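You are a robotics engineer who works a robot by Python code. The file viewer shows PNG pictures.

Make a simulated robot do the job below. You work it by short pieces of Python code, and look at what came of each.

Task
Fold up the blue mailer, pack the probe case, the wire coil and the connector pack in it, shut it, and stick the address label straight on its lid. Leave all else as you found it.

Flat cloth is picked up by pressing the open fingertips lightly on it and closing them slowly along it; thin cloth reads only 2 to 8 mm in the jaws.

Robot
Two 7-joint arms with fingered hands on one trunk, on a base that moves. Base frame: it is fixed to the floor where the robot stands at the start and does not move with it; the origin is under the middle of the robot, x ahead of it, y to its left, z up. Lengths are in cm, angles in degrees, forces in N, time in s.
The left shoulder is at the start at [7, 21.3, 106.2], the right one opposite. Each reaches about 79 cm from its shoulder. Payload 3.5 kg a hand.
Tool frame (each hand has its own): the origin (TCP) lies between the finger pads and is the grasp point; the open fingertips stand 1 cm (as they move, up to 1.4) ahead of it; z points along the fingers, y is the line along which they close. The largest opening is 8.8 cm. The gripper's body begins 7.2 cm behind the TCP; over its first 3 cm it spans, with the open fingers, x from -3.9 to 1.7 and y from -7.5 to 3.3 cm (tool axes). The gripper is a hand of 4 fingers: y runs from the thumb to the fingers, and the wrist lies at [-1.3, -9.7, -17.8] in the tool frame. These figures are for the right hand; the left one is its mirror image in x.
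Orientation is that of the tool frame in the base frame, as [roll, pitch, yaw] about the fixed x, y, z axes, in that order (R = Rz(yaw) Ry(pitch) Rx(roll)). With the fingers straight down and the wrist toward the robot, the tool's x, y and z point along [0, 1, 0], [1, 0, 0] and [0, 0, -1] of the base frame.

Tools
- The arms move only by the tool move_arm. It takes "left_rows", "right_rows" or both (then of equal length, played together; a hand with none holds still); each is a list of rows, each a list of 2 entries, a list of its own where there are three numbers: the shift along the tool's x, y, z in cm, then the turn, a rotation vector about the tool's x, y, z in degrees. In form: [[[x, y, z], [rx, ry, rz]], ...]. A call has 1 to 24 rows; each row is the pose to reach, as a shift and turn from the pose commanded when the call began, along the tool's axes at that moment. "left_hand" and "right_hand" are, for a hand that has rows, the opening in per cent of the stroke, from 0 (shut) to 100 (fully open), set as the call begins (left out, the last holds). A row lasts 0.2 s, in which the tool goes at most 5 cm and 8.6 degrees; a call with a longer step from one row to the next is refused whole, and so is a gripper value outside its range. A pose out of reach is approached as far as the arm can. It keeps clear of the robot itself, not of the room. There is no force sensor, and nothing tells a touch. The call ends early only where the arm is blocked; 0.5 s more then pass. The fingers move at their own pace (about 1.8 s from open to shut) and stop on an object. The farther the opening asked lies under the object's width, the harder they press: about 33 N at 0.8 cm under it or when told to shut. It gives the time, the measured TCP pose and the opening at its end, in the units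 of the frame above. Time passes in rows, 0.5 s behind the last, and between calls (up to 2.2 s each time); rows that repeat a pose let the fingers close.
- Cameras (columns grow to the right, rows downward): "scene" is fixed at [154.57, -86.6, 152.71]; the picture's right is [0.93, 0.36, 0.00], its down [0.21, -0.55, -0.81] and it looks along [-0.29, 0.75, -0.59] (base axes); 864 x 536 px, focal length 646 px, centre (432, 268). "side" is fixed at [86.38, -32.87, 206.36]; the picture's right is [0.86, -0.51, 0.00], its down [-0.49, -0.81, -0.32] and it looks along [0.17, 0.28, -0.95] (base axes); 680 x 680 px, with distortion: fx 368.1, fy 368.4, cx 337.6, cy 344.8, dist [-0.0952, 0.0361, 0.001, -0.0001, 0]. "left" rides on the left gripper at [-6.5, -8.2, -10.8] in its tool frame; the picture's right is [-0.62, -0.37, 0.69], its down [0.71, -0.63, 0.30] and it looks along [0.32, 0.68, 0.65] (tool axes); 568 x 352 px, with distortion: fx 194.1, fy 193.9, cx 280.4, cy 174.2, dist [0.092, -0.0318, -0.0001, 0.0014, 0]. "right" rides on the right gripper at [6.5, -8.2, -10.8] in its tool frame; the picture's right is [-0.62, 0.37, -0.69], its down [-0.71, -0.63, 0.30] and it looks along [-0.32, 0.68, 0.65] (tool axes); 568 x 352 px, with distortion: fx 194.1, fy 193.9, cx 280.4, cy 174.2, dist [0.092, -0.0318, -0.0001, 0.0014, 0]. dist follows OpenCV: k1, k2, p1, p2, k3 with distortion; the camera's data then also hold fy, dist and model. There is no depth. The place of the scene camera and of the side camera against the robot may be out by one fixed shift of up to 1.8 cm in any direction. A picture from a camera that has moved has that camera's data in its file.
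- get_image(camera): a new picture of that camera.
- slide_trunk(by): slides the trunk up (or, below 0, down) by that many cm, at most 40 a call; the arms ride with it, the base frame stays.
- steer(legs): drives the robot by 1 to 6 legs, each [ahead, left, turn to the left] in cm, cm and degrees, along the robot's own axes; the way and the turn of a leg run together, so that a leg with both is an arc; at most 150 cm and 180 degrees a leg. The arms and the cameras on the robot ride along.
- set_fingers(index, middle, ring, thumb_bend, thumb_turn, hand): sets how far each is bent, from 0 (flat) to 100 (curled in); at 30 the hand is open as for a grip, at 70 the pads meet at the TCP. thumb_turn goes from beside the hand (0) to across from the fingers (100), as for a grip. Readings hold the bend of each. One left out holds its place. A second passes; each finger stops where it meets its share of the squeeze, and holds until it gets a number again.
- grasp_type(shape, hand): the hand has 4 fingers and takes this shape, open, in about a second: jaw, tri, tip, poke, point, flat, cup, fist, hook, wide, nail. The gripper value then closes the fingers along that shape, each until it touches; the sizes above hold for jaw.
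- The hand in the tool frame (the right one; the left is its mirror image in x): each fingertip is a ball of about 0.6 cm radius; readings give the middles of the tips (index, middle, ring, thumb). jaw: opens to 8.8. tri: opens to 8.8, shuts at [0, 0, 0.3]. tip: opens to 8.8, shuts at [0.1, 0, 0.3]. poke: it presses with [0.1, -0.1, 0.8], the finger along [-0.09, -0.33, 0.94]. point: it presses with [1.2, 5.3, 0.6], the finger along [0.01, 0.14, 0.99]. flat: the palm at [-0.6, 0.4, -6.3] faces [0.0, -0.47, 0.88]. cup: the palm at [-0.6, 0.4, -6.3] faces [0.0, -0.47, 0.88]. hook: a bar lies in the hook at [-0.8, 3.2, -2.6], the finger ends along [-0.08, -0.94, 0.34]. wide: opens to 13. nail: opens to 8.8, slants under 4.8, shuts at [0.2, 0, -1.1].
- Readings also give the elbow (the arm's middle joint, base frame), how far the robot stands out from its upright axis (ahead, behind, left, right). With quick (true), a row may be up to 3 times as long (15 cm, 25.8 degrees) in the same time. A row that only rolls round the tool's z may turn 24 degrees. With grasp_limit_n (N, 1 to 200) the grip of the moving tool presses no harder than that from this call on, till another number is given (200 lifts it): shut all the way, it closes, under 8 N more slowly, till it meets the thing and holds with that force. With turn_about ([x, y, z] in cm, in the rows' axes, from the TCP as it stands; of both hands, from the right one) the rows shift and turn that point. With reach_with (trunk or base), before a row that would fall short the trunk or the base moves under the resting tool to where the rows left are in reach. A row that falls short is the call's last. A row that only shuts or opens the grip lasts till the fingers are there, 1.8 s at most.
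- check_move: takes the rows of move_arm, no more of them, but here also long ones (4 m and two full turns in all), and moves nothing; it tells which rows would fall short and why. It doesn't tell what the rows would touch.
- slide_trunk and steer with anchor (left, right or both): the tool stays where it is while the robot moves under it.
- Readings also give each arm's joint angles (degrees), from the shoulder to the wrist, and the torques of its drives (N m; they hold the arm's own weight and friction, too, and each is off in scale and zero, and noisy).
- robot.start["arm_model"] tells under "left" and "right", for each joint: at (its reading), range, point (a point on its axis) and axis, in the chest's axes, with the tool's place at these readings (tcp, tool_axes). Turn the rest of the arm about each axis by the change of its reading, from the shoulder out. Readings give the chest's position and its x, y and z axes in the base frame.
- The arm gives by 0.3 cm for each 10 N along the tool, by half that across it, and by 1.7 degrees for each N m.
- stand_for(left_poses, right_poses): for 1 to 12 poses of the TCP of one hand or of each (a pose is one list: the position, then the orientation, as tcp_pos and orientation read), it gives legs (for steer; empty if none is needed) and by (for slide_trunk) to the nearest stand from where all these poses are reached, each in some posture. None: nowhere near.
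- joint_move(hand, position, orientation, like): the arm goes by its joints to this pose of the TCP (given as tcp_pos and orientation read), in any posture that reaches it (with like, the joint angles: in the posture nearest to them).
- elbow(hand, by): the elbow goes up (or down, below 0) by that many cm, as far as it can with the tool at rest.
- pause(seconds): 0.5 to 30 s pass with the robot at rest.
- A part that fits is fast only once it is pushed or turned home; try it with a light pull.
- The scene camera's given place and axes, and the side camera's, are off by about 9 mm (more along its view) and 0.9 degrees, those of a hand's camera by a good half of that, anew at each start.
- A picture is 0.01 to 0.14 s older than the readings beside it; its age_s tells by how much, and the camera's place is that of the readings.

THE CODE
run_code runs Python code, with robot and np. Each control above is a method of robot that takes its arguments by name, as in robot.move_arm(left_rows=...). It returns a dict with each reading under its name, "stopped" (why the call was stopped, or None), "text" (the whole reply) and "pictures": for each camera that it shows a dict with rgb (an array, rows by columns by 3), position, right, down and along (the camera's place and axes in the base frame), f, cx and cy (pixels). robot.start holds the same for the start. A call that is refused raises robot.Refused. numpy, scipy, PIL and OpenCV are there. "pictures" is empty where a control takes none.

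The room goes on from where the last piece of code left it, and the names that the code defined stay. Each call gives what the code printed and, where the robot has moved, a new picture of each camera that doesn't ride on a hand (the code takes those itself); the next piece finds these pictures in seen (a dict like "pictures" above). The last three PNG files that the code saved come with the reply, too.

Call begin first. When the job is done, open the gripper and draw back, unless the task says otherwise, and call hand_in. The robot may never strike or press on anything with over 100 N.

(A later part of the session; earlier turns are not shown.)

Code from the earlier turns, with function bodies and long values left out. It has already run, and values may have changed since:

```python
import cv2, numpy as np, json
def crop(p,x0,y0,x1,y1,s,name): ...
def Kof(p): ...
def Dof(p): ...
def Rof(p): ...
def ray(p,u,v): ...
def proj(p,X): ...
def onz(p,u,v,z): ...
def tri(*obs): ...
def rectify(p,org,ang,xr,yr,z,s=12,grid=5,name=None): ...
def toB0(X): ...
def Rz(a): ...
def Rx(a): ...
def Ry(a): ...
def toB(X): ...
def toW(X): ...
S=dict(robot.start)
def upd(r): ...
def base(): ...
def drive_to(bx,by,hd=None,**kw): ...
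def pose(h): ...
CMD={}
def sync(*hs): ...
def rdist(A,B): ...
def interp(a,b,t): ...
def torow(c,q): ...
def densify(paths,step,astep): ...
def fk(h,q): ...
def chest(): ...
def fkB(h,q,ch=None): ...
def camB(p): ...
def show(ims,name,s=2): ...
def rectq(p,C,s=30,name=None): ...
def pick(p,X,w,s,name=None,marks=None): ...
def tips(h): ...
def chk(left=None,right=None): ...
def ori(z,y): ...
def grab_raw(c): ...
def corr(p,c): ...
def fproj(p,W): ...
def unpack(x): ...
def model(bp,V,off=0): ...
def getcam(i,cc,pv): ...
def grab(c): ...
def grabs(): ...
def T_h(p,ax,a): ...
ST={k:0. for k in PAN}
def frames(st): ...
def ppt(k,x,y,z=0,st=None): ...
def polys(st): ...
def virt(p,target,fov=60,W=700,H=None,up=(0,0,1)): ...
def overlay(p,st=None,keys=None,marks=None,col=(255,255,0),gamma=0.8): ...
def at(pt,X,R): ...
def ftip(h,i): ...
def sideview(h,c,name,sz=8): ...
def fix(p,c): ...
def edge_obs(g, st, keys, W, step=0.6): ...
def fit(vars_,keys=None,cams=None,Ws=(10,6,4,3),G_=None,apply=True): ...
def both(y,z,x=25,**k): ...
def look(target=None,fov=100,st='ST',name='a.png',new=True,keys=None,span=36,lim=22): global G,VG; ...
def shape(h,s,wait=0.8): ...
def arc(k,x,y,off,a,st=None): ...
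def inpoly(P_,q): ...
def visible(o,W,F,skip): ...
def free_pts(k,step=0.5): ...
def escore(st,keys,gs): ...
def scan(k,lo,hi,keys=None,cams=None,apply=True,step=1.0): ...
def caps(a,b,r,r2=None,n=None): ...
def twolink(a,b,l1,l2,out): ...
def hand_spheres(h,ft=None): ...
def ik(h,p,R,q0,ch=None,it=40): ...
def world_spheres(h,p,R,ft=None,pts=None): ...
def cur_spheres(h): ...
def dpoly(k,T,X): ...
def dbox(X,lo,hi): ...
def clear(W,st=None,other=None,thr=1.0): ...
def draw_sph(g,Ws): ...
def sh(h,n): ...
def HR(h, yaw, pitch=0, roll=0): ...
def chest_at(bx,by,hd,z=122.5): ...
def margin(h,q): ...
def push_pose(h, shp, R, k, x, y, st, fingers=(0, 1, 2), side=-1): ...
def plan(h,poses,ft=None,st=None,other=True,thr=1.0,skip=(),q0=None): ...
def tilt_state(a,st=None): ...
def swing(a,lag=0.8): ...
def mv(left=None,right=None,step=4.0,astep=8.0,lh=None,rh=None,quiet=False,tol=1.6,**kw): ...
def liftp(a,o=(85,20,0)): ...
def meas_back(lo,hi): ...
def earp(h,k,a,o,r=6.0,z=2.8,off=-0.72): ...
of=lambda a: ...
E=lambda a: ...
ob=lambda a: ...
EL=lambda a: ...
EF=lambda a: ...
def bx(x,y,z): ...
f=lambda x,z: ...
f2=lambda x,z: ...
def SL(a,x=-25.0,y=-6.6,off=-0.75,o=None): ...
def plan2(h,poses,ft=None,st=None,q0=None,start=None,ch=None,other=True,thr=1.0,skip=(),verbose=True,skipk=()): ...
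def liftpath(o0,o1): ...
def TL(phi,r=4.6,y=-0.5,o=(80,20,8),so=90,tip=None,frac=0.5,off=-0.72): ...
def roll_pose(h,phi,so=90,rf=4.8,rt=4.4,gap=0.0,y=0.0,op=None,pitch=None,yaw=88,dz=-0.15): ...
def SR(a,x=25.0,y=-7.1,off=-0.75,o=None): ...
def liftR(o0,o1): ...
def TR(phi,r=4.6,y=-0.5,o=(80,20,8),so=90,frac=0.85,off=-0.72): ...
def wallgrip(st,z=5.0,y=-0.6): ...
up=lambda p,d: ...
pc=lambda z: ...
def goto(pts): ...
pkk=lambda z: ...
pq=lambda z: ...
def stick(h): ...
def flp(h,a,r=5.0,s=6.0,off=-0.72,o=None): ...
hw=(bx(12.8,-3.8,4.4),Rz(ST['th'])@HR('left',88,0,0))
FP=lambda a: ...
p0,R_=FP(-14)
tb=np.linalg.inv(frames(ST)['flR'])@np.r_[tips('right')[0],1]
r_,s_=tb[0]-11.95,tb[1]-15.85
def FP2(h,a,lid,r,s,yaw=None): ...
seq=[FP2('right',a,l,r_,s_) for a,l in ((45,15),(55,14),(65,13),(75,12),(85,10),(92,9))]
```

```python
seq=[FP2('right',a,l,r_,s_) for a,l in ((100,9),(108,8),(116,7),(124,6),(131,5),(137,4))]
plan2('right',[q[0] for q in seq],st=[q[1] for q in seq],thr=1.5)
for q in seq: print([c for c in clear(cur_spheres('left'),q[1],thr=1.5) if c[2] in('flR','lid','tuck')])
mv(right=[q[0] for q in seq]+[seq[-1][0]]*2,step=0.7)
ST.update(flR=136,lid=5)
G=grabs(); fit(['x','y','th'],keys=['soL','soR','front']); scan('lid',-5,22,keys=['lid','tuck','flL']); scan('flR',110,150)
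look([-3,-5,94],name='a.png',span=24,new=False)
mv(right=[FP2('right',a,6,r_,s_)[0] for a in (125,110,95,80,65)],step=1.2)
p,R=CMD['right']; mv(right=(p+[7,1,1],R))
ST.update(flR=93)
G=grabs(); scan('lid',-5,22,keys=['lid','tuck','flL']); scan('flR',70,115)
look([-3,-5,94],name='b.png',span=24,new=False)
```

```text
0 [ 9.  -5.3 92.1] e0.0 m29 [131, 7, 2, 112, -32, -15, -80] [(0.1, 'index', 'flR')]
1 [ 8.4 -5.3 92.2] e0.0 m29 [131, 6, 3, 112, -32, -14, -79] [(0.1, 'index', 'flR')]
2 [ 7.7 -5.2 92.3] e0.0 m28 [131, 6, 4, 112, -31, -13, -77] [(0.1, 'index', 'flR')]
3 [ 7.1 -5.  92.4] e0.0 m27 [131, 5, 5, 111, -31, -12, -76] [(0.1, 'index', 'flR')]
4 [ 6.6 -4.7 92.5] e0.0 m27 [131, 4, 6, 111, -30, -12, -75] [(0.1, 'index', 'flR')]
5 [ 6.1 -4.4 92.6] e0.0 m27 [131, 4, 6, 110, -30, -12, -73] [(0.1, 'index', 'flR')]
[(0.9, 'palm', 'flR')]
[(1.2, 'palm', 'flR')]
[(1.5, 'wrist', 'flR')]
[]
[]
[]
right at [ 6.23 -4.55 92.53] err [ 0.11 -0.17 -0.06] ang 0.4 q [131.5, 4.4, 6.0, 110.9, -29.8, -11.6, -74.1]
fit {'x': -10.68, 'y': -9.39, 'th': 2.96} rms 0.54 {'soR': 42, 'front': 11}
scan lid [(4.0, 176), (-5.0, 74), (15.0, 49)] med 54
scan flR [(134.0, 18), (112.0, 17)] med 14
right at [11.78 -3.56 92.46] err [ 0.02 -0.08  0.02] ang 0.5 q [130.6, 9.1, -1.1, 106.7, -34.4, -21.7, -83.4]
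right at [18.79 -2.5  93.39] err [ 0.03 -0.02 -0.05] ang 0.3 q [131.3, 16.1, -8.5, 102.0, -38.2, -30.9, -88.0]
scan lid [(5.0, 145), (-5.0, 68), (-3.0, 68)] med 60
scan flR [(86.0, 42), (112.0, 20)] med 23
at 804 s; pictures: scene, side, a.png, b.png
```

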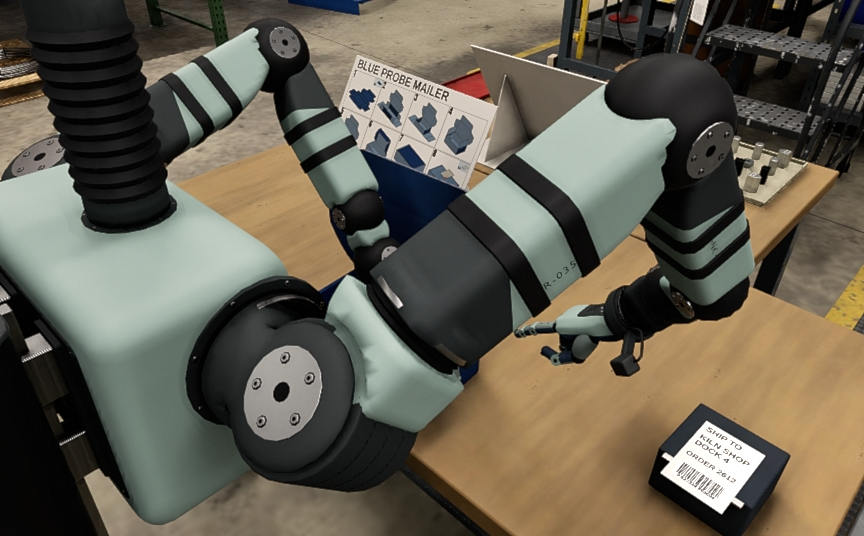

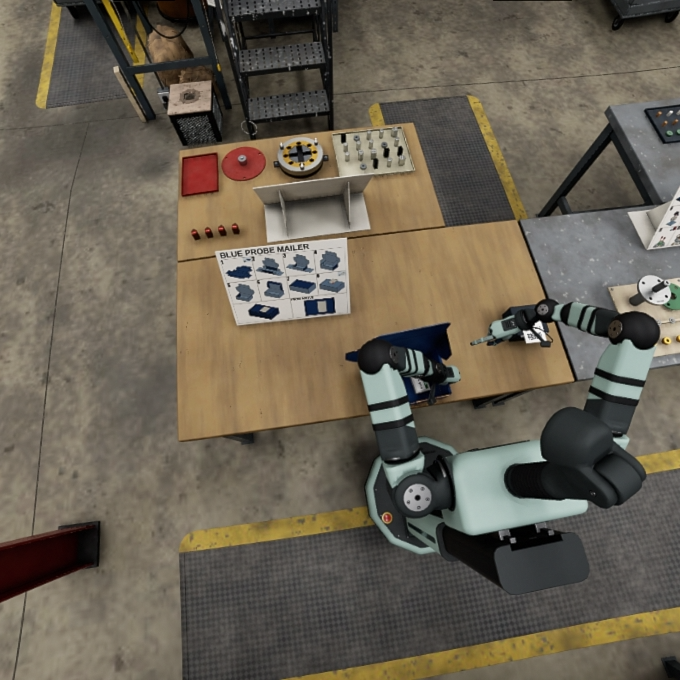

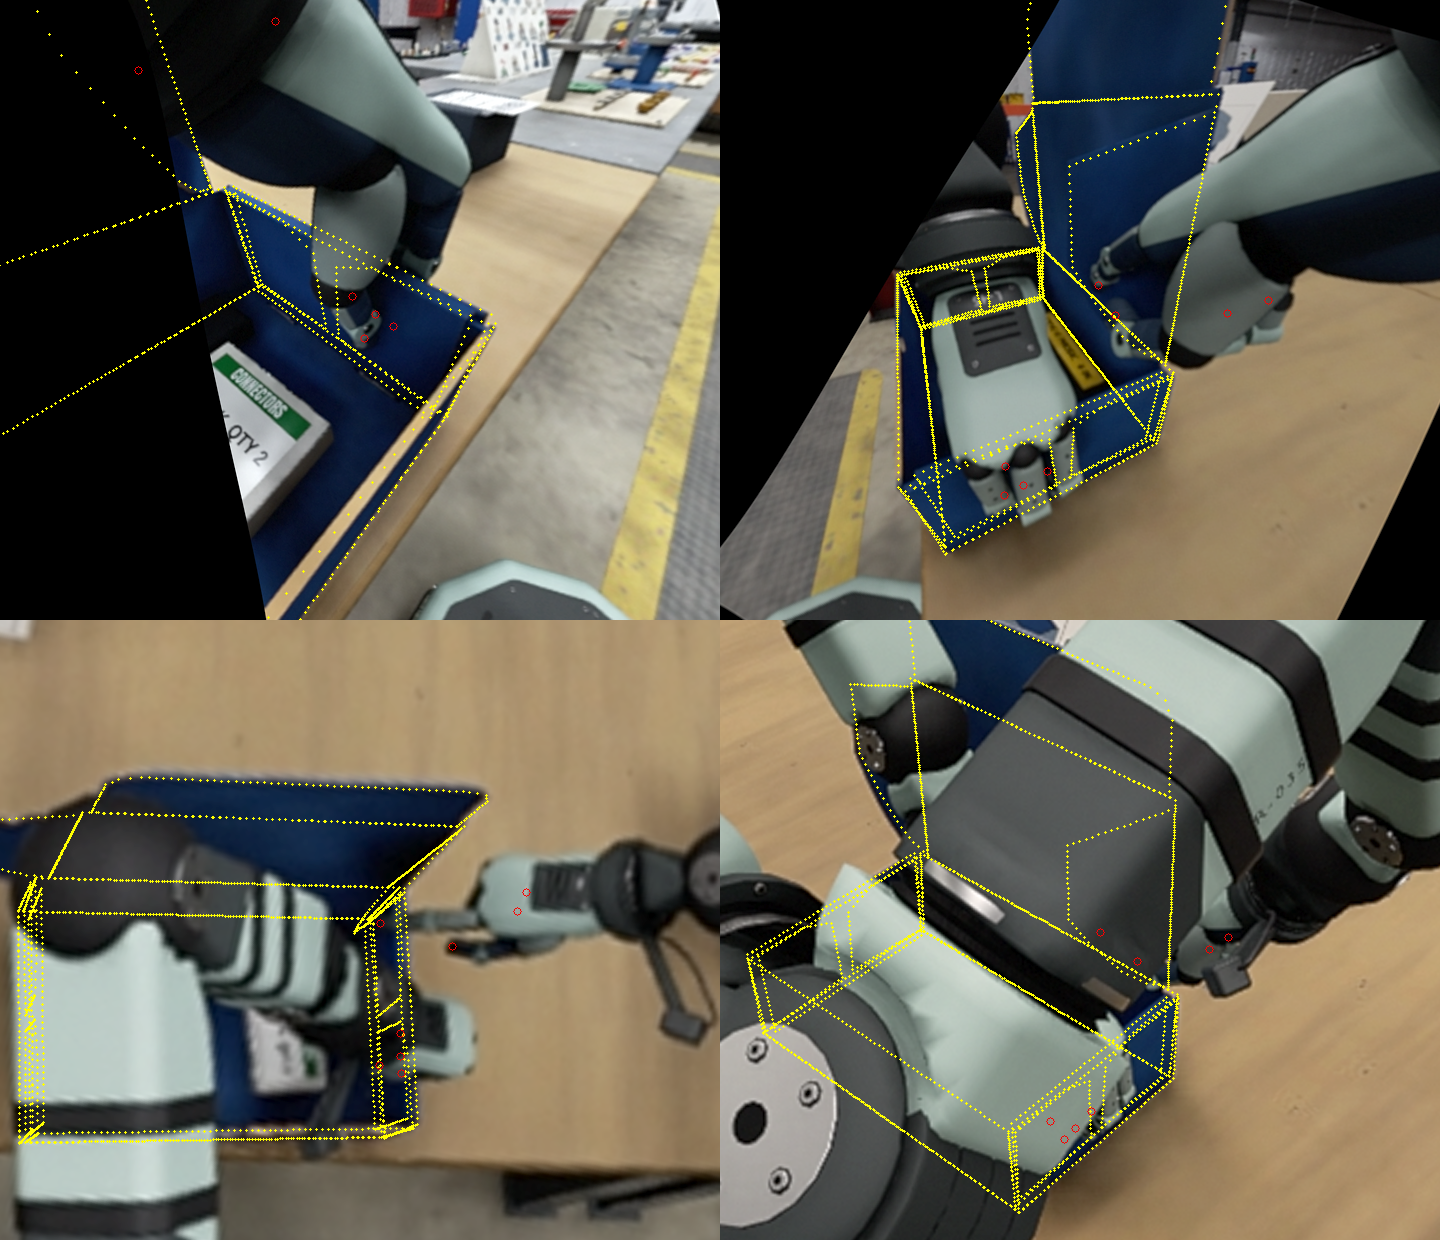

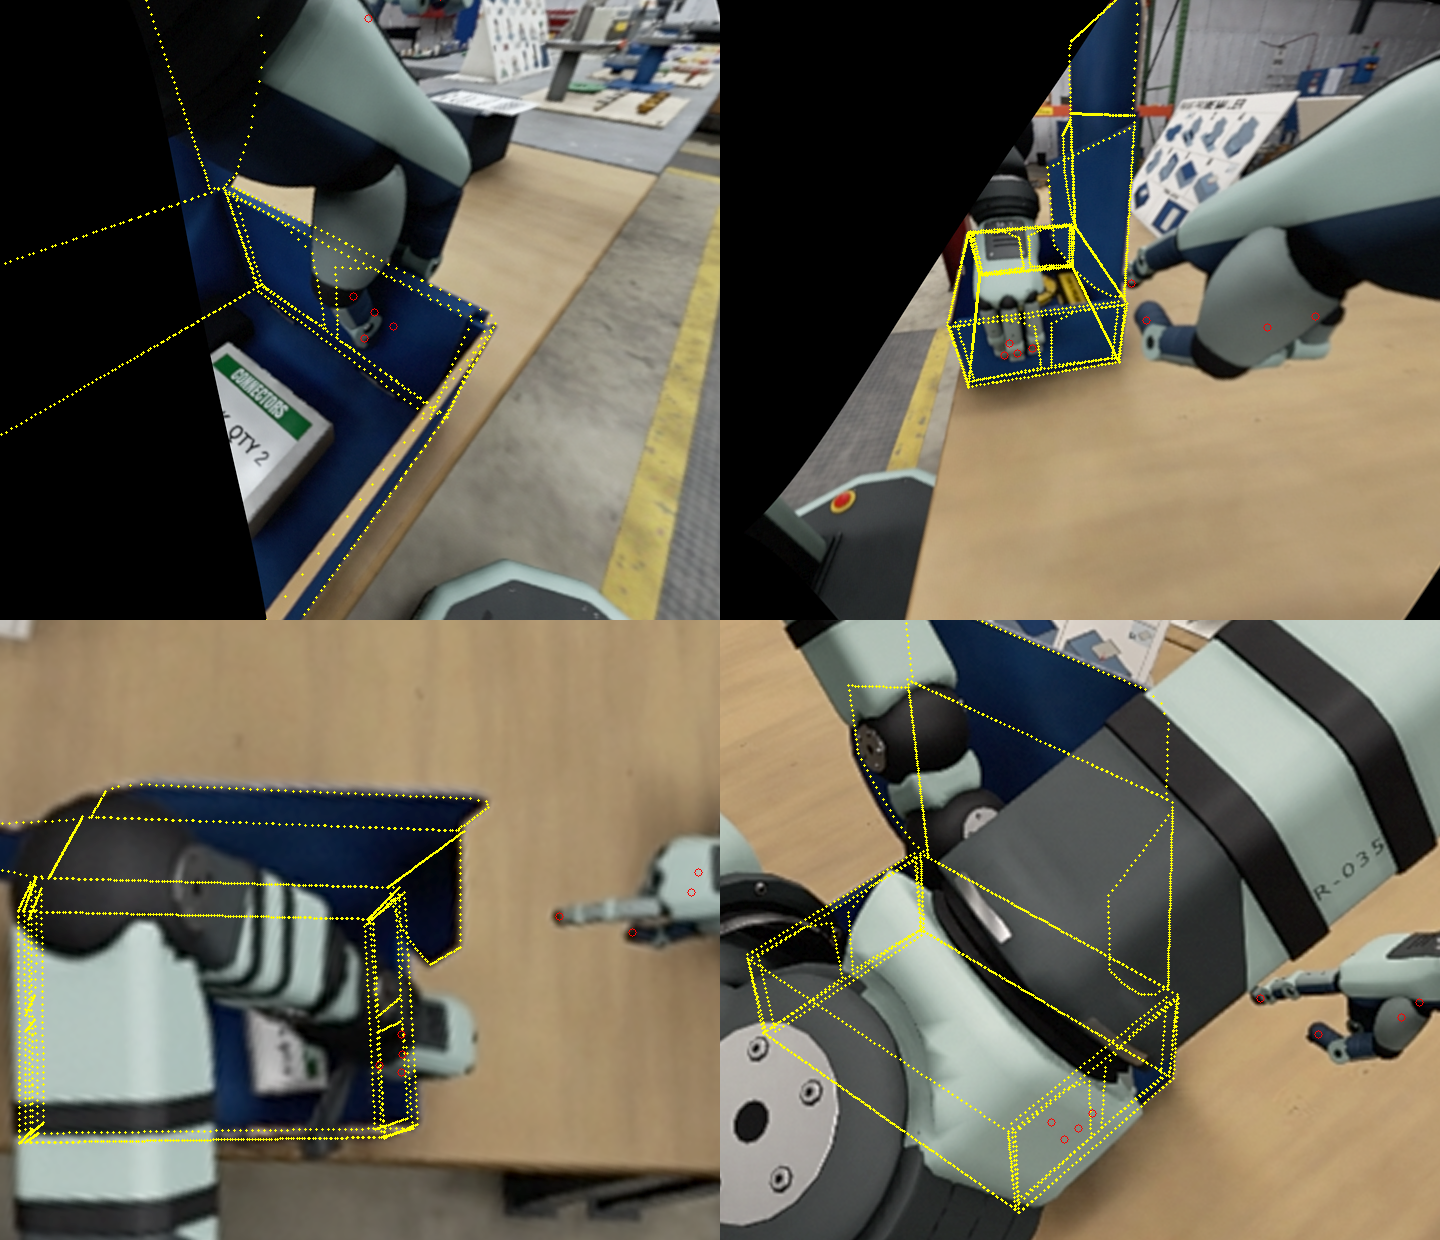

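```python
r2,s2=5.2,7.0
seq=[FP2('right',a,l,r2,s2,yaw=y) for a,l,y in ((70,5,86),(85,5,84),(100,5,82),(112,5,80),(124,4,78),(134,3,76),(141,2,74),(147,1,73))]
plan2('right',[q[0] for q in seq],st=[q[1] for q in seq],thr=1.5)
mv(right=seq[0][0],step=2)
mv(right=[q[0] for q in seq[1:]]+[seq[-1][0]]*2,step=0.8)
ST.update(flR=145,lid=2)
G=grabs(); scan('lid',-8,15,keys=['lid','tuck','flL']); scan('flR',120,160)
mv(right=[q[0] for q in seq[::-1][1:]],step=1.2)
p,R=CMD['right']; mv(right=(p+[7,1,1],R))
ST.update(flR=93)
G=grabs(); scan('lid',-5,22,keys=['lid','tuck','flL']); scan('flR',70,115)
look([-3,-5,94],name='b.png',span=24,new=False)
```

```text
0 [11.6 -4.1 92.9] e0.0 m31 [131, 9, -1, 107, -35, -22, -83] [(0.1, 'index', 'flR')]
1 [10.4 -4.9 92.9] e0.0 m30 [132, 7, 0, 110, -34, -18, -81] [(0.1, 'index', 'flR')]
2 [ 9.  -5.4 92.9] e0.0 m29 [133, 6, 1, 112, -33, -15, -79] [(0.1, 'index', 'flR'), (2.4, 'index', 'other_palm')]
3 [ 7.9 -5.6 92.9] e0.0 m28 [133, 5, 3, 113, -32, -12, -76] [(0.1, 'index', 'flR'), (2.4, 'index', 'other_palm')]
4 [ 6.9 -5.4 93. ] e0.0 m27 [133, 4, 4, 114, -31, -10, -74] [(0.1, 'index', 'flR'), (2.4, 'thumb', 'other_palm')]
5 [ 6.  -5.2 93.1] e0.0 m26 [133, 3, 6, 114, -30, -8, -71] [(0.1, 'index', 'flR'), (2.4, 'thumb', 'other_palm')]
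6 [ 5.5 -4.9 93.1] e0.0 m25 [134, 3, 6, 114, -29, -6, -69] [(0.1, 'index', 'flR'), (2.3, 'thumb', 'other_palm')]
7 [ 5.1 -4.6 93.2] e0.0 m25 [133, 2, 7, 113, -29, -6, -67] [(0.1, 'index', 'flR'), (2.4, 'thumb', 'other_palm')]
right at [11.77 -4.19 92.91] err [ 0.16 -0.08 -0.01] ang 0.3 q [131.8, 8.7, -1.4, 108.4, -34.9, -21.4, -83.5]
right at [ 5.09 -4.67 93.15] err [ 0.02 -0.09 -0.04] ang 0.4 q [133.8, 4.1, 8.6, 114.6, -26.6, -5.4, -68.7]
scan lid [(-2.0, 200), (11.0, 35), (15.0, 34)] med 59
scan flR [(138.0, 24), (144.0, 16), (160.0, 7)] med 13
right at [11.67 -4.19 92.84] err [ 0.06 -0.09 -0.08] ang 0.3 q [132.1, 9.5, -0.6, 108.6, -33.5, -21.4, -83.7]
right at [18.42 -3.04 93.78] err [-0.19  0.07 -0.14] ang 0.2 q [133.1, 16.1, -8.2, 104.2, -37.0, -30.4, -88.5]
scan lid [(1.0, 198), (14.0, 54)] med 48
scan flR [(96.0, 43), (102.0, 41), (114.0, 19)] med 24
at 812 s; pictures: scene, side, b.png
```

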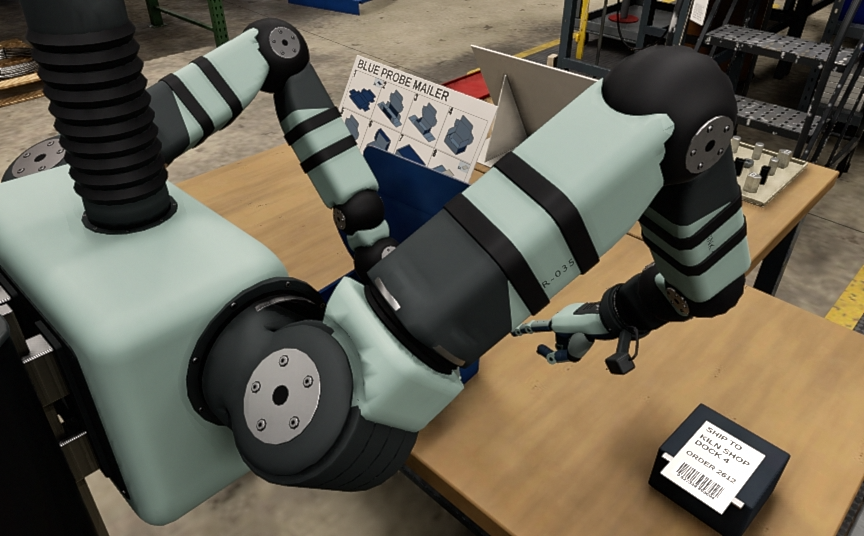

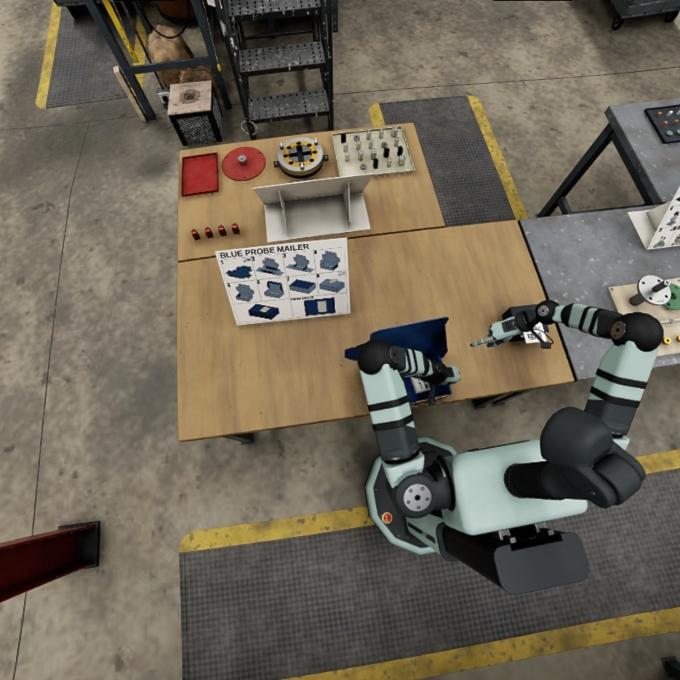

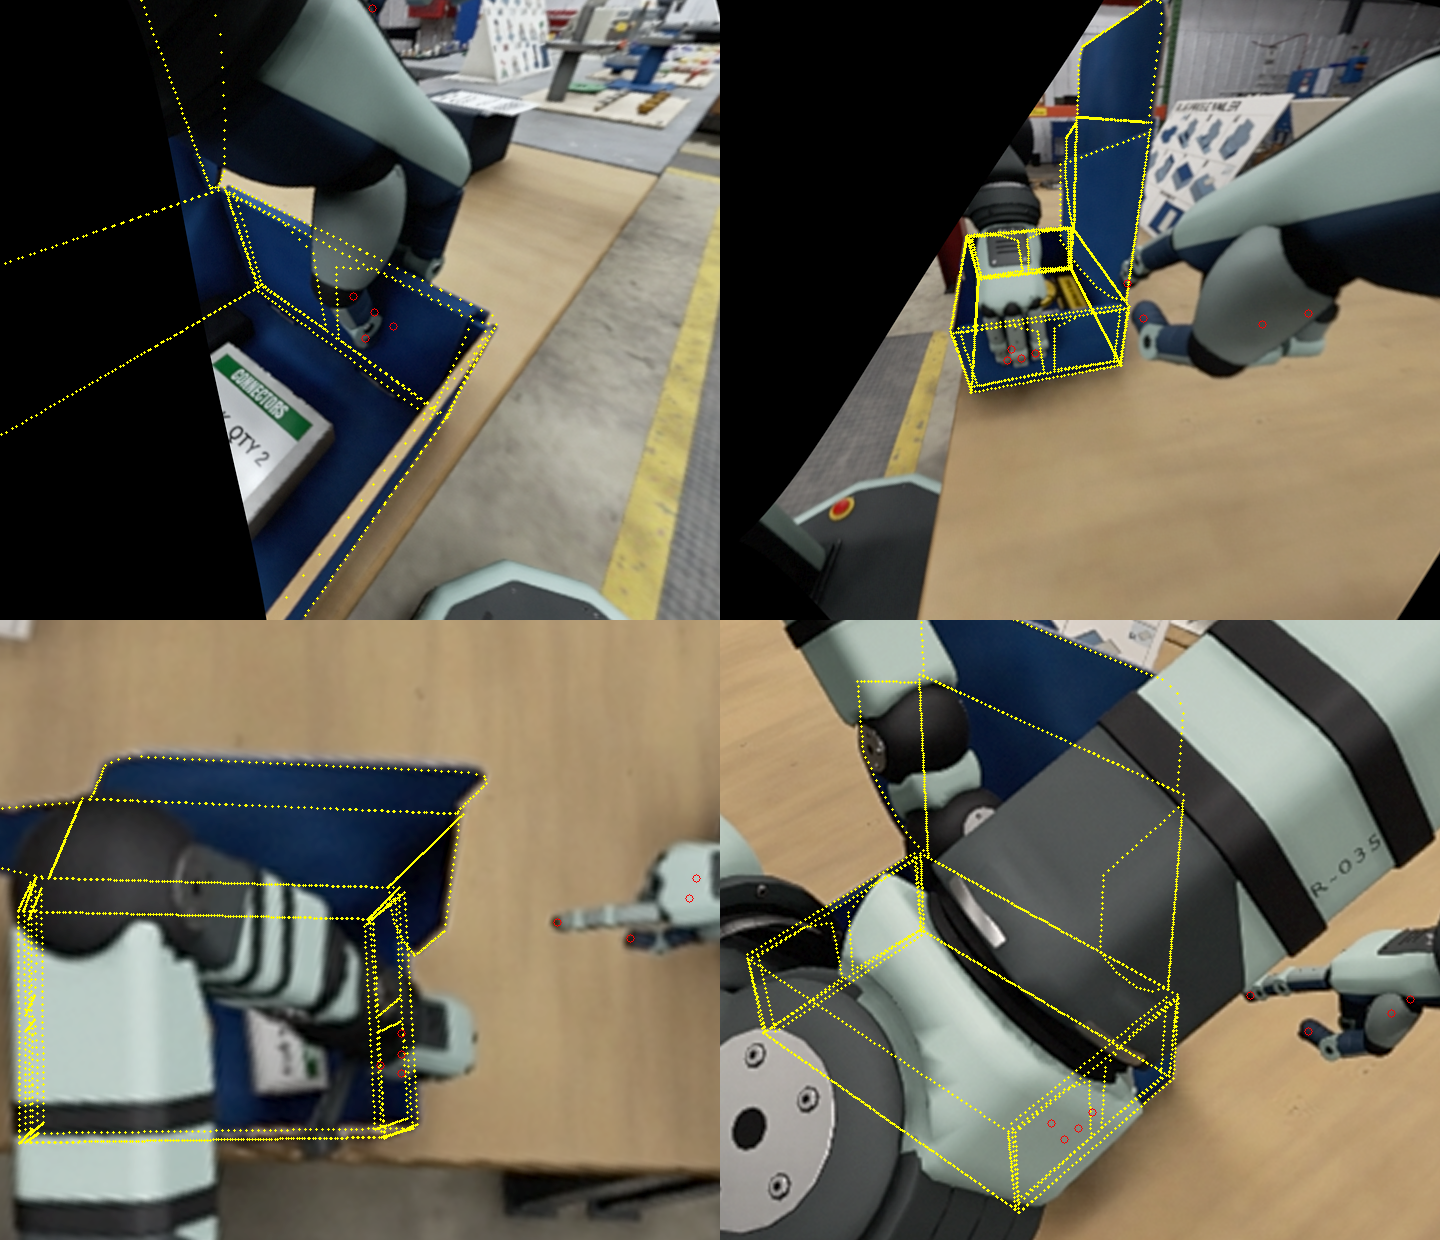

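```python
ST['flR']=97
mv(left=[hw]*3,lh=45)
PL=[(hw[0]+[0,0,8],hw[1]),([-20,-12,94],HR('left',80,0))]
PR=[([18,-10,95],HR('right',84,0)),([14,-13,94],HR('right',84,0))]
plan2('left',PL,thr=1.5); plan2('right',PR,thr=1.5)
mv(left=PL,step=2.5); mv(right=PR)
shape('right','jaw')
drive_to(-21,-52.3,90); sync()
stick('left')
G=grabs(); fit(['x','y','th'],keys=['soL','soR','front','back','bottom']); scan('lid',-5,10,keys=['lid','tuck','flL']); scan('flR',85,110)
look([-10,-6,92],name='b.png',span=26,new=False)
print(pose('left')[0],pose('right')[0])
```

```text
left at [  2.34 -12.65  84.79] err [ 0.06  0.01 -0.01] ang 0.2 q [111.2, 9.5, 34.9, 115.2, -0.9, 5.1, -85.4]
0 [  2.3 -12.7  92.8] e0.0 m22 [125, 13, 39, 122, 3, -1, -78] []
1 [-20. -12.  94.] e0.0 m14 [146, 48, 7, 128, 6, -19, -105] []
0 [ 18. -10.  95.] e0.0 m20 [142, 15, -13, 124, -36, -20, -93] []
1 [ 14. -13.  94.] e0.0 m12 [141, 11, -9, 131, -35, -10, -92] [(2.3, 'index', 'other_palm')]
left at [-19.82 -11.96  93.96] err [ 0.18  0.04 -0.04] ang 0.3 q [146.8, 47.1, 5.9, 129.1, 5.0, -18.3, -104.3]
right at [ 13.74 -12.93  93.95] err [-0.26  0.07 -0.05] ang 0.4 q [141.7, 11.4, -8.5, 132.0, -33.9, -9.6, -92.8]
base [-21.47 -52.45  90.26]
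[0.0, 99.0, 99.0, 100.0, 82.0] [[-1.06, 8.06, -2.12], [0.79, -0.7, -4.67], [2.09, -0.94, -5.19], [-1.88, 2.99, -2.88]]
fit {'x': -10.81, 'y': -9.38, 'th': 4.49} rms 0.87 {'back': 16, 'soL': 63, 'front': 11, 'bottom': 32, 'soR': 11}
scan lid [(0.0, 259)] med 105
scan flR [(96.0, 57)] med 43
[-41.25 -12.4   94.15] [ -7.63 -13.21  94.04]
at 829 s; pictures: scene, side, b.png
```

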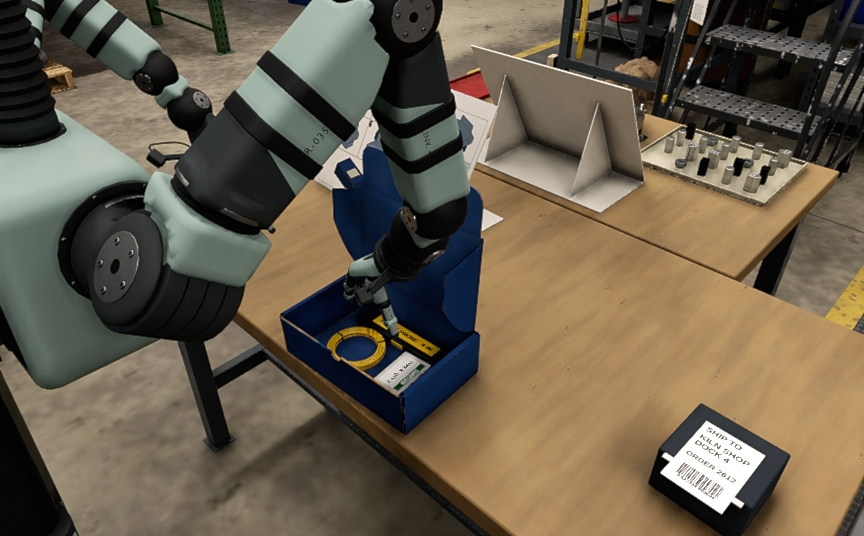

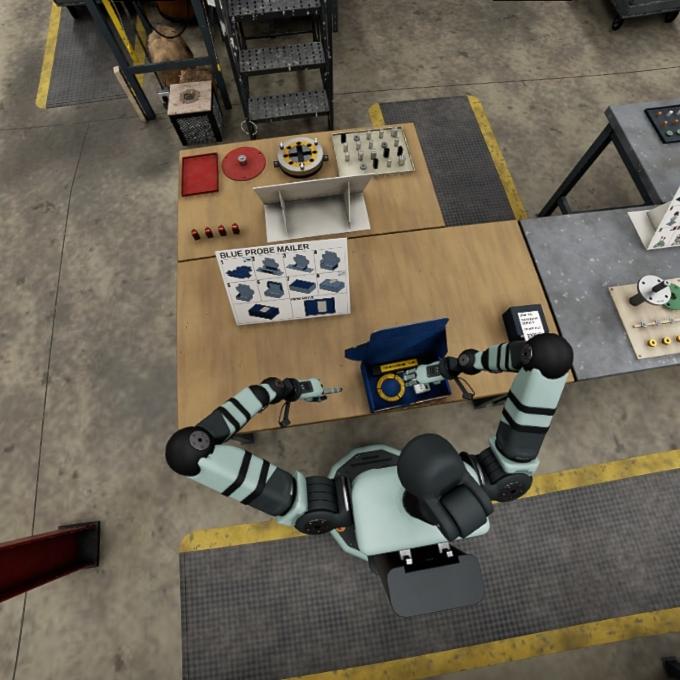

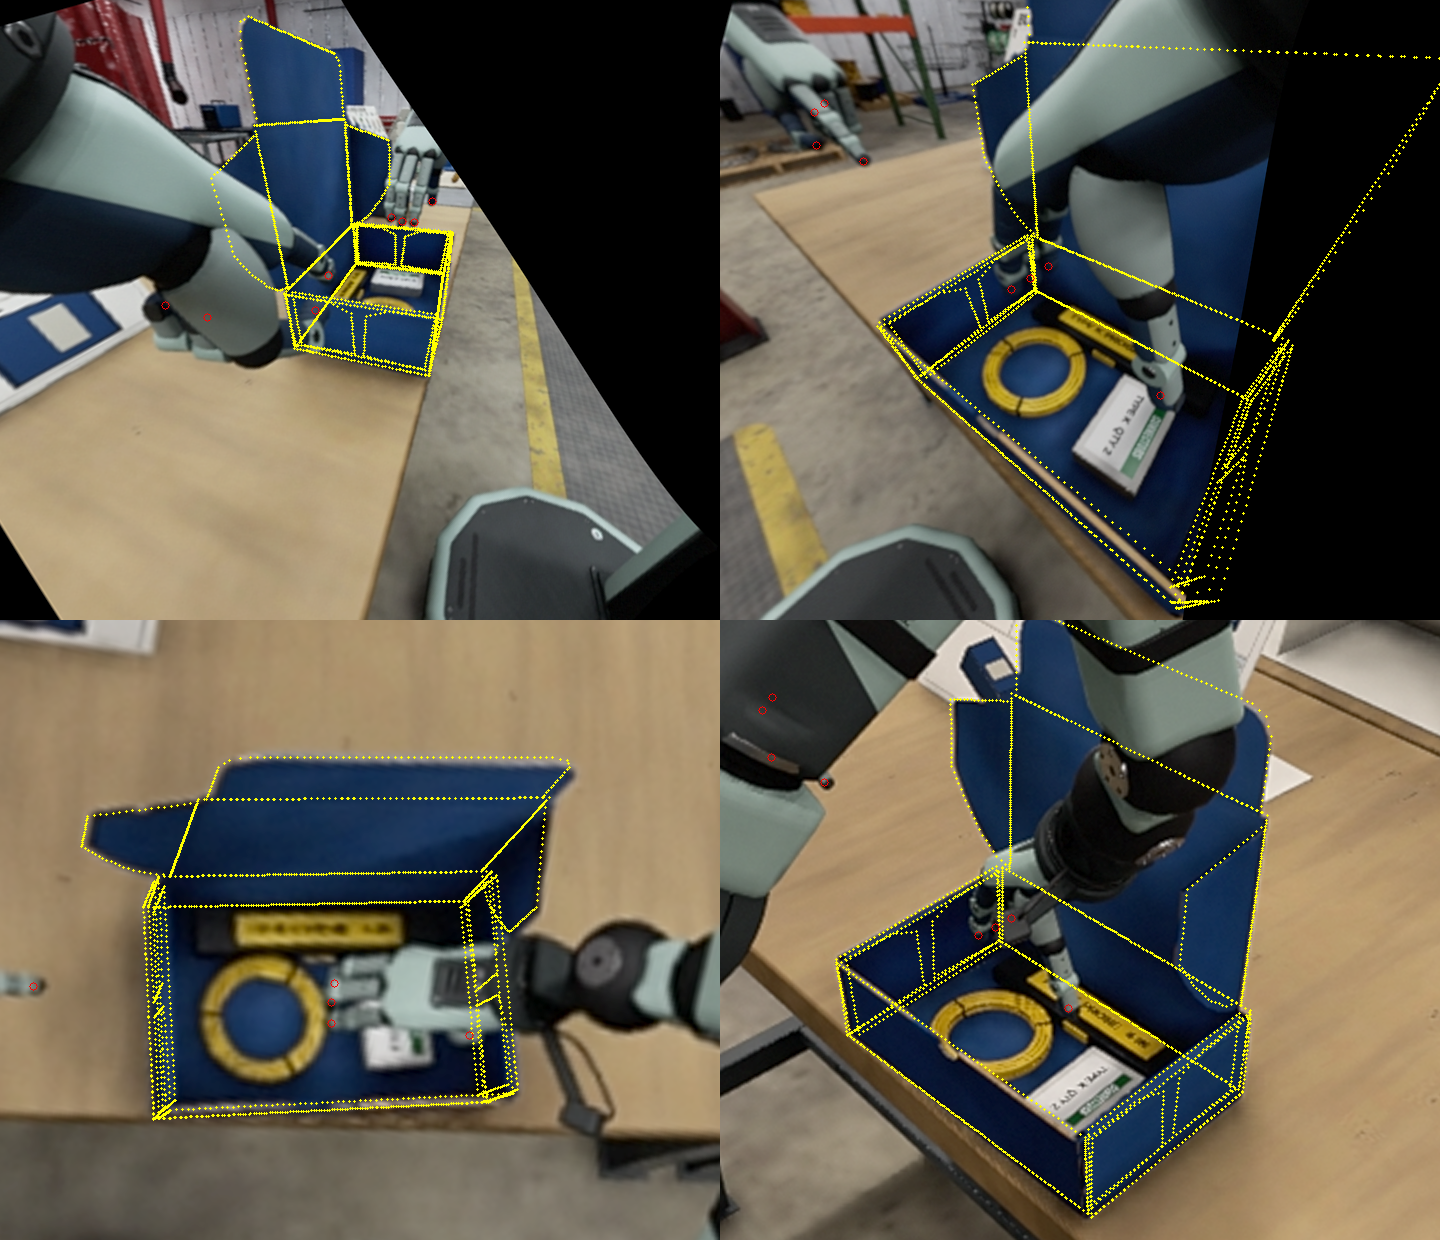

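```python
ST['th']=3.2; fit(['x','y','th','lid'],keys=['soL','soR','lid','tuck','flL','flR','back'])
hw=(bx(-12.8,-3.8,4.4),Rz(ST['th'])@HR('right',88,0,0))
PHW=[(hw[0]+[0,0,8],hw[1]),hw]
print(plan2('right',PHW,ft=sh('right','jaw')*[1,0.5,1],thr=1.2)); chk(right=PHW)
mv(right=PHW[0],rh=45,step=2.5)
mv(right=hw,step=1.5)
mv(right=[hw]*5,rh=0,grasp_limit_n=25)
mv(right=[(hw[0]+[0,0,-0.35],hw[1])]*2)
G=grabs(); ST['th']-=1.5; fit(['x','y','th','lid'],keys=['soL','soR','lid','tuck','flL','flR','back'])
r2,s2=5.0,6.3
steps=((-14,0,100),(-4,1,99),(6,6,97),(16,10,95),(26,13,93),(36,15,91),(48,15,89),(60,14,87),(72,12,85),(85,10,84),(100,8,82),(112,6,80),(124,4,78),(134,3,76),(141,2,74),(146,1,73))
seq=[FP2('left',a,l,r2,s2,yaw=y) for a,l,y in steps]
p0,R_=seq[0][0]
PL=[(p0+[-7,-2,1],R_),(p0+[-5,0.5,0],R_)]
plan2('left',PL+[q[0] for q in seq],st=[ST,ST]+[q[1] for q in seq],thr=1.5); chk(left=PL+[q[0] for q in seq])
look([-18,-4,92],name='b.png',span=26,new=False)
```

```text
fit {'x': -10.73, 'y': -9.5, 'th': 3.03, 'lid': 0.33} rms 0.81 {'tuck': 66, 'back': 18, 'soL': 60, 'flL': 3, 'flR': 21, 'lid': 28, 'soR': 9}
0 [-23.3 -14.   92.8] e0.0 m12 [136, -8, 16, 123, -29, 0, -72] []
1 [-23.3 -14.   84.8] e0.0 m12 [120, -10, 13, 116, -29, 7, -77] []
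({'e': np.float64(0.0), 'm': 12, 'el': (115, 131)}, array([120.09, -10.11,  12.84, 115.66, -29.4 ,   6.54, -77.49]))
every row is in reach
right fingertips at the last pose, as now bent (base frame): [[101.0, -17.4, 84.5], [101.4, -16.1, 84.4], [101.9, -14.8, 84.7], [110.5, -20.6, 84.6]]
right at [-23.12 -13.92  92.71] err [ 0.2   0.05 -0.09] ang 0.1 q [136.4, -6.8, 16.3, 123.7, -28.5, -0.1, -72.4]
right at [-22.98 -13.84  84.63] err [ 0.34  0.13 -0.17] ang 0.4 q [120.2, -9.0, 13.2, 116.5, -28.6, 6.4, -78.4]
right at [-23.   -13.9   84.65] err [ 0.31  0.08 -0.15] ang 0.3 q [120.2, -9.0, 13.2, 116.5, -28.7, 6.4, -78.6]
right at [-23.19 -13.78  84.63] err [0.13 0.19 0.18] ang 0.2 q [119.9, -9.0, 13.2, 115.8, -28.8, 6.2, -78.5]
fit {'x': -10.55, 'y': -9.25, 'th': 3.26, 'lid': 1.06} rms 0.61 {'tuck': 40, 'back': 11, 'soL': 26, 'flL': 3, 'flR': 1, 'lid': 2, 'soR': 3}
0 [-42.7   0.5  93.3] e0.0 m22 [124, 33, 19, 88, -2, -49, -110] []
1 [-40.7   3.   92.3] e0.0 m49 [118, 29, 23, 81, -2, -50, -107] []
2 [-35.7   2.5  92.3] e0.0 m48 [118, 25, 27, 84, -1, -45, -103] [(-0.2, 'index', 'flL')]
3 [-35.9   1.4  92.3] e0.0 m49 [120, 27, 26, 88, -1, -42, -103] [(-0.1, 'index', 'flL')]
4 [-36.   -0.3  92.4] e0.0 m47 [122, 29, 25, 94, 0, -38, -103] [(-0.1, 'index', 'flL')]
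5 [-35.9  -1.9  92.2] e0.0 m44 [124, 31, 24, 100, 0, -34, -102] [(-0.1, 'index', 'flL')]
6 [-35.7  -3.3  92. ] e0.0 m39 [125, 32, 24, 104, 1, -29, -101] [(-0.1, 'index', 'flL')]
7 [-35.3  -4.6  91.8] e0.0 m35 [126, 33, 23, 108, 1, -25, -100] [(-0.0, 'index', 'flL')]
8 [-34.7  -5.7  91.6] e0.0 m32 [127, 34, 24, 112, 2, -21, -98] [(-0.0, 'index', 'flL')]
9 [-33.9  -6.5  91.5] e0.0 m29 [127, 34, 24, 115, 2, -17, -96] [(-0.0, 'index', 'flL')]
10 [-33.   -7.1  91.6] e0.0 m27 [127, 33, 25, 117, 2, -14, -94] [(-0.0, 'index', 'flL')]
11 [-31.9  -7.4  91.7] e0.0 m25 [127, 32, 26, 118, 3, -12, -92] [(0.0, 'index', 'flL'), (2.4, 'index', 'other_palm')]
12 [-30.6  -7.5  91.9] e0.0 m24 [127, 31, 28, 119, 3, -9, -88] [(0.0, 'index', 'flL'), (2.4, 'index', 'other_palm')]
13 [-29.5  -7.4  92.1] e0.0 m24 [126, 30, 29, 120, 3, -6, -85] [(0.1, 'index', 'flL'), (2.4, 'thumb', 'other_palm')]
14 [-28.5  -7.1  92.3] e0.0 m24 [126, 28, 31, 119, 4, -4, -82] [(0.1, 'index', 'flL'), (2.4, 'thumb', 'other_palm')]
15 [-27.8  -6.7  92.4] e0.0 m24 [126, 27, 32, 119, 5, -3, -79] [(0.1, 'index', 'flL'), (2.3, 'thumb', 'other_palm')]
16 [-27.3  -6.5  92.4] e0.0 m24 [125, 26, 32, 119, 5, -1, -77] [(0.1, 'index', 'flL'), (2.2, 'thumb', 'other_palm')]
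17 [-27.   -6.2  92.5] e0.0 m25 [125, 26, 33, 119, 5, 0, -75] [(0.1, 'index', 'flL'), (2.4, 'thumb', 'other_palm')]
every row is in reach
left fingertips at the last pose, as now bent (base frame): [[113.2, -11.5, 94.7], [104.6, -9.4, 97.4], [104.4, -8.1, 97.9], [108.1, -12.2, 95.5]]
at 836 s; pictures: scene, side, b.png
```

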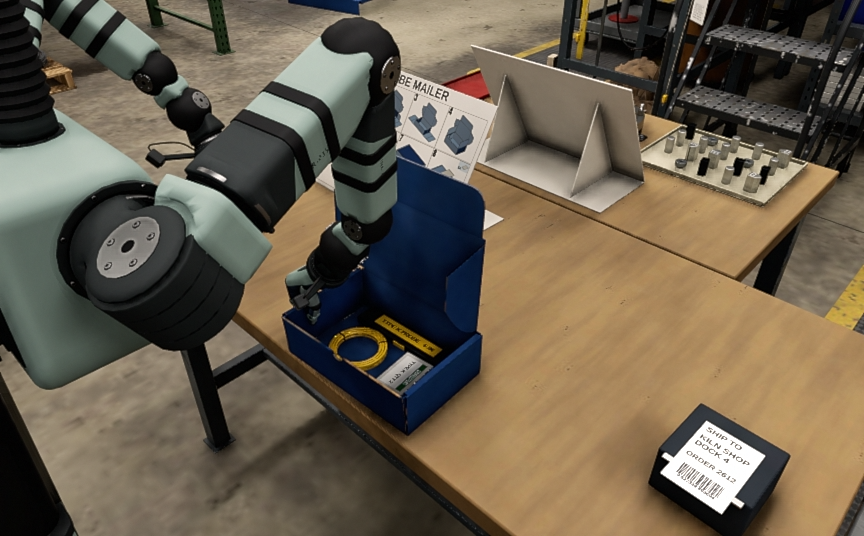

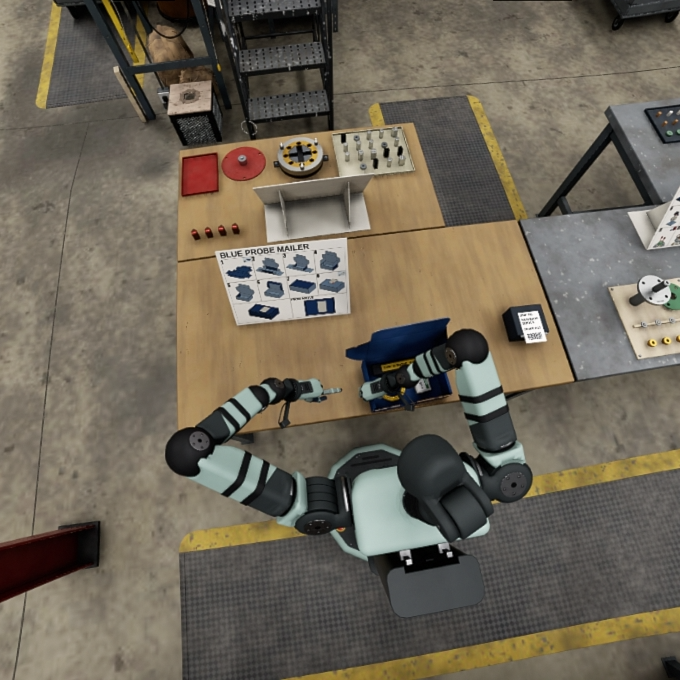

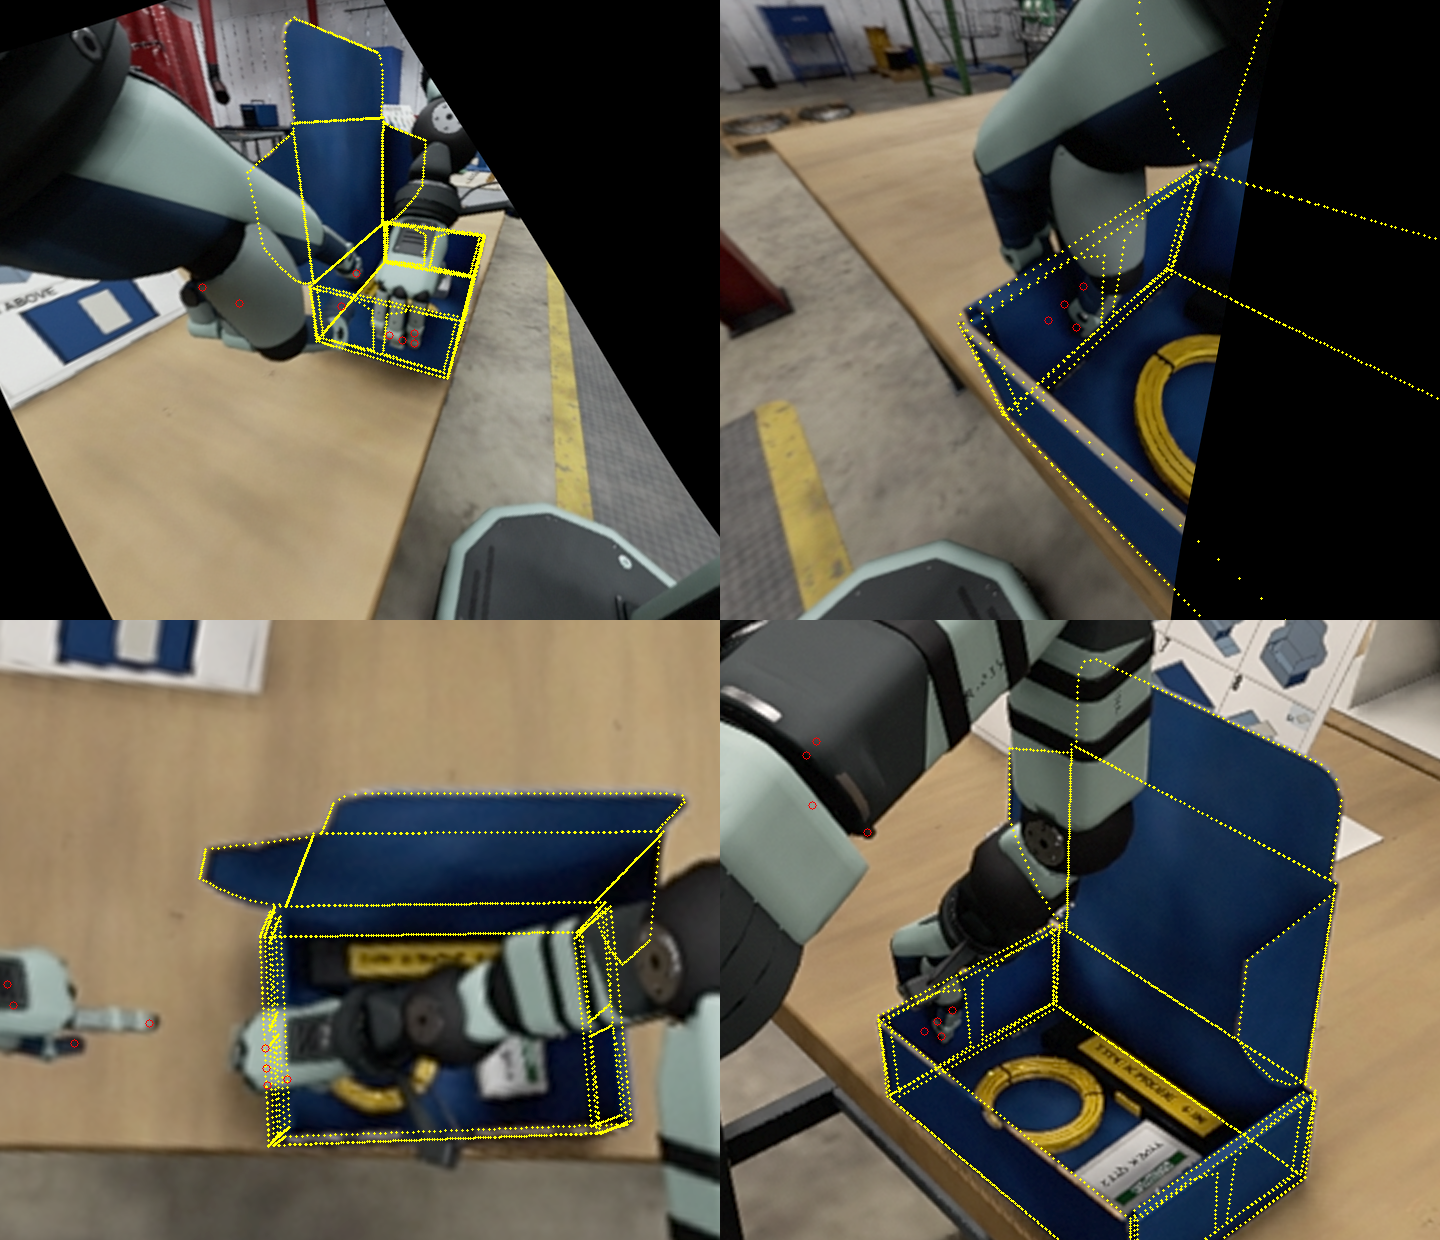

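```python
mv(left=PL+[seq[0][0]],step=2.5)
mv(left=[q[0] for q in seq[1:8]],step=0.7)
ST.update(flL=60,lid=14)
G=grabs(); scan('lid',0,35,keys=['lid','tuck','flR']); scan('flL',20,90)
look([-18,-4,92],name='b.png',span=26,new=False)
print(np.linalg.inv(frames(ST)['flL'])@np.r_[tips('left')[0],1])
```

```text
left at [-35.83   2.6   92.6 ] err [-0.15  0.07  0.35] ang 0.3 q [119.4, 24.6, 24.2, 85.6, -4.1, -44.5, -101.9]
left at [-34.24  -6.39  91.7 ] err [-0.3   0.14  0.19] ang 0.4 q [127.8, 34.1, 23.6, 115.8, 1.9, -16.7, -96.4]
scan lid [(16.0, 219), (24.0, 91), (33.0, 38)] med 48
scan flL [(54.0, 53), (24.0, 27), (71.0, 20)] med 18
[-16.72  22.33  -0.88   1.  ]
at 843 s; pictures: scene, side, b.png
```

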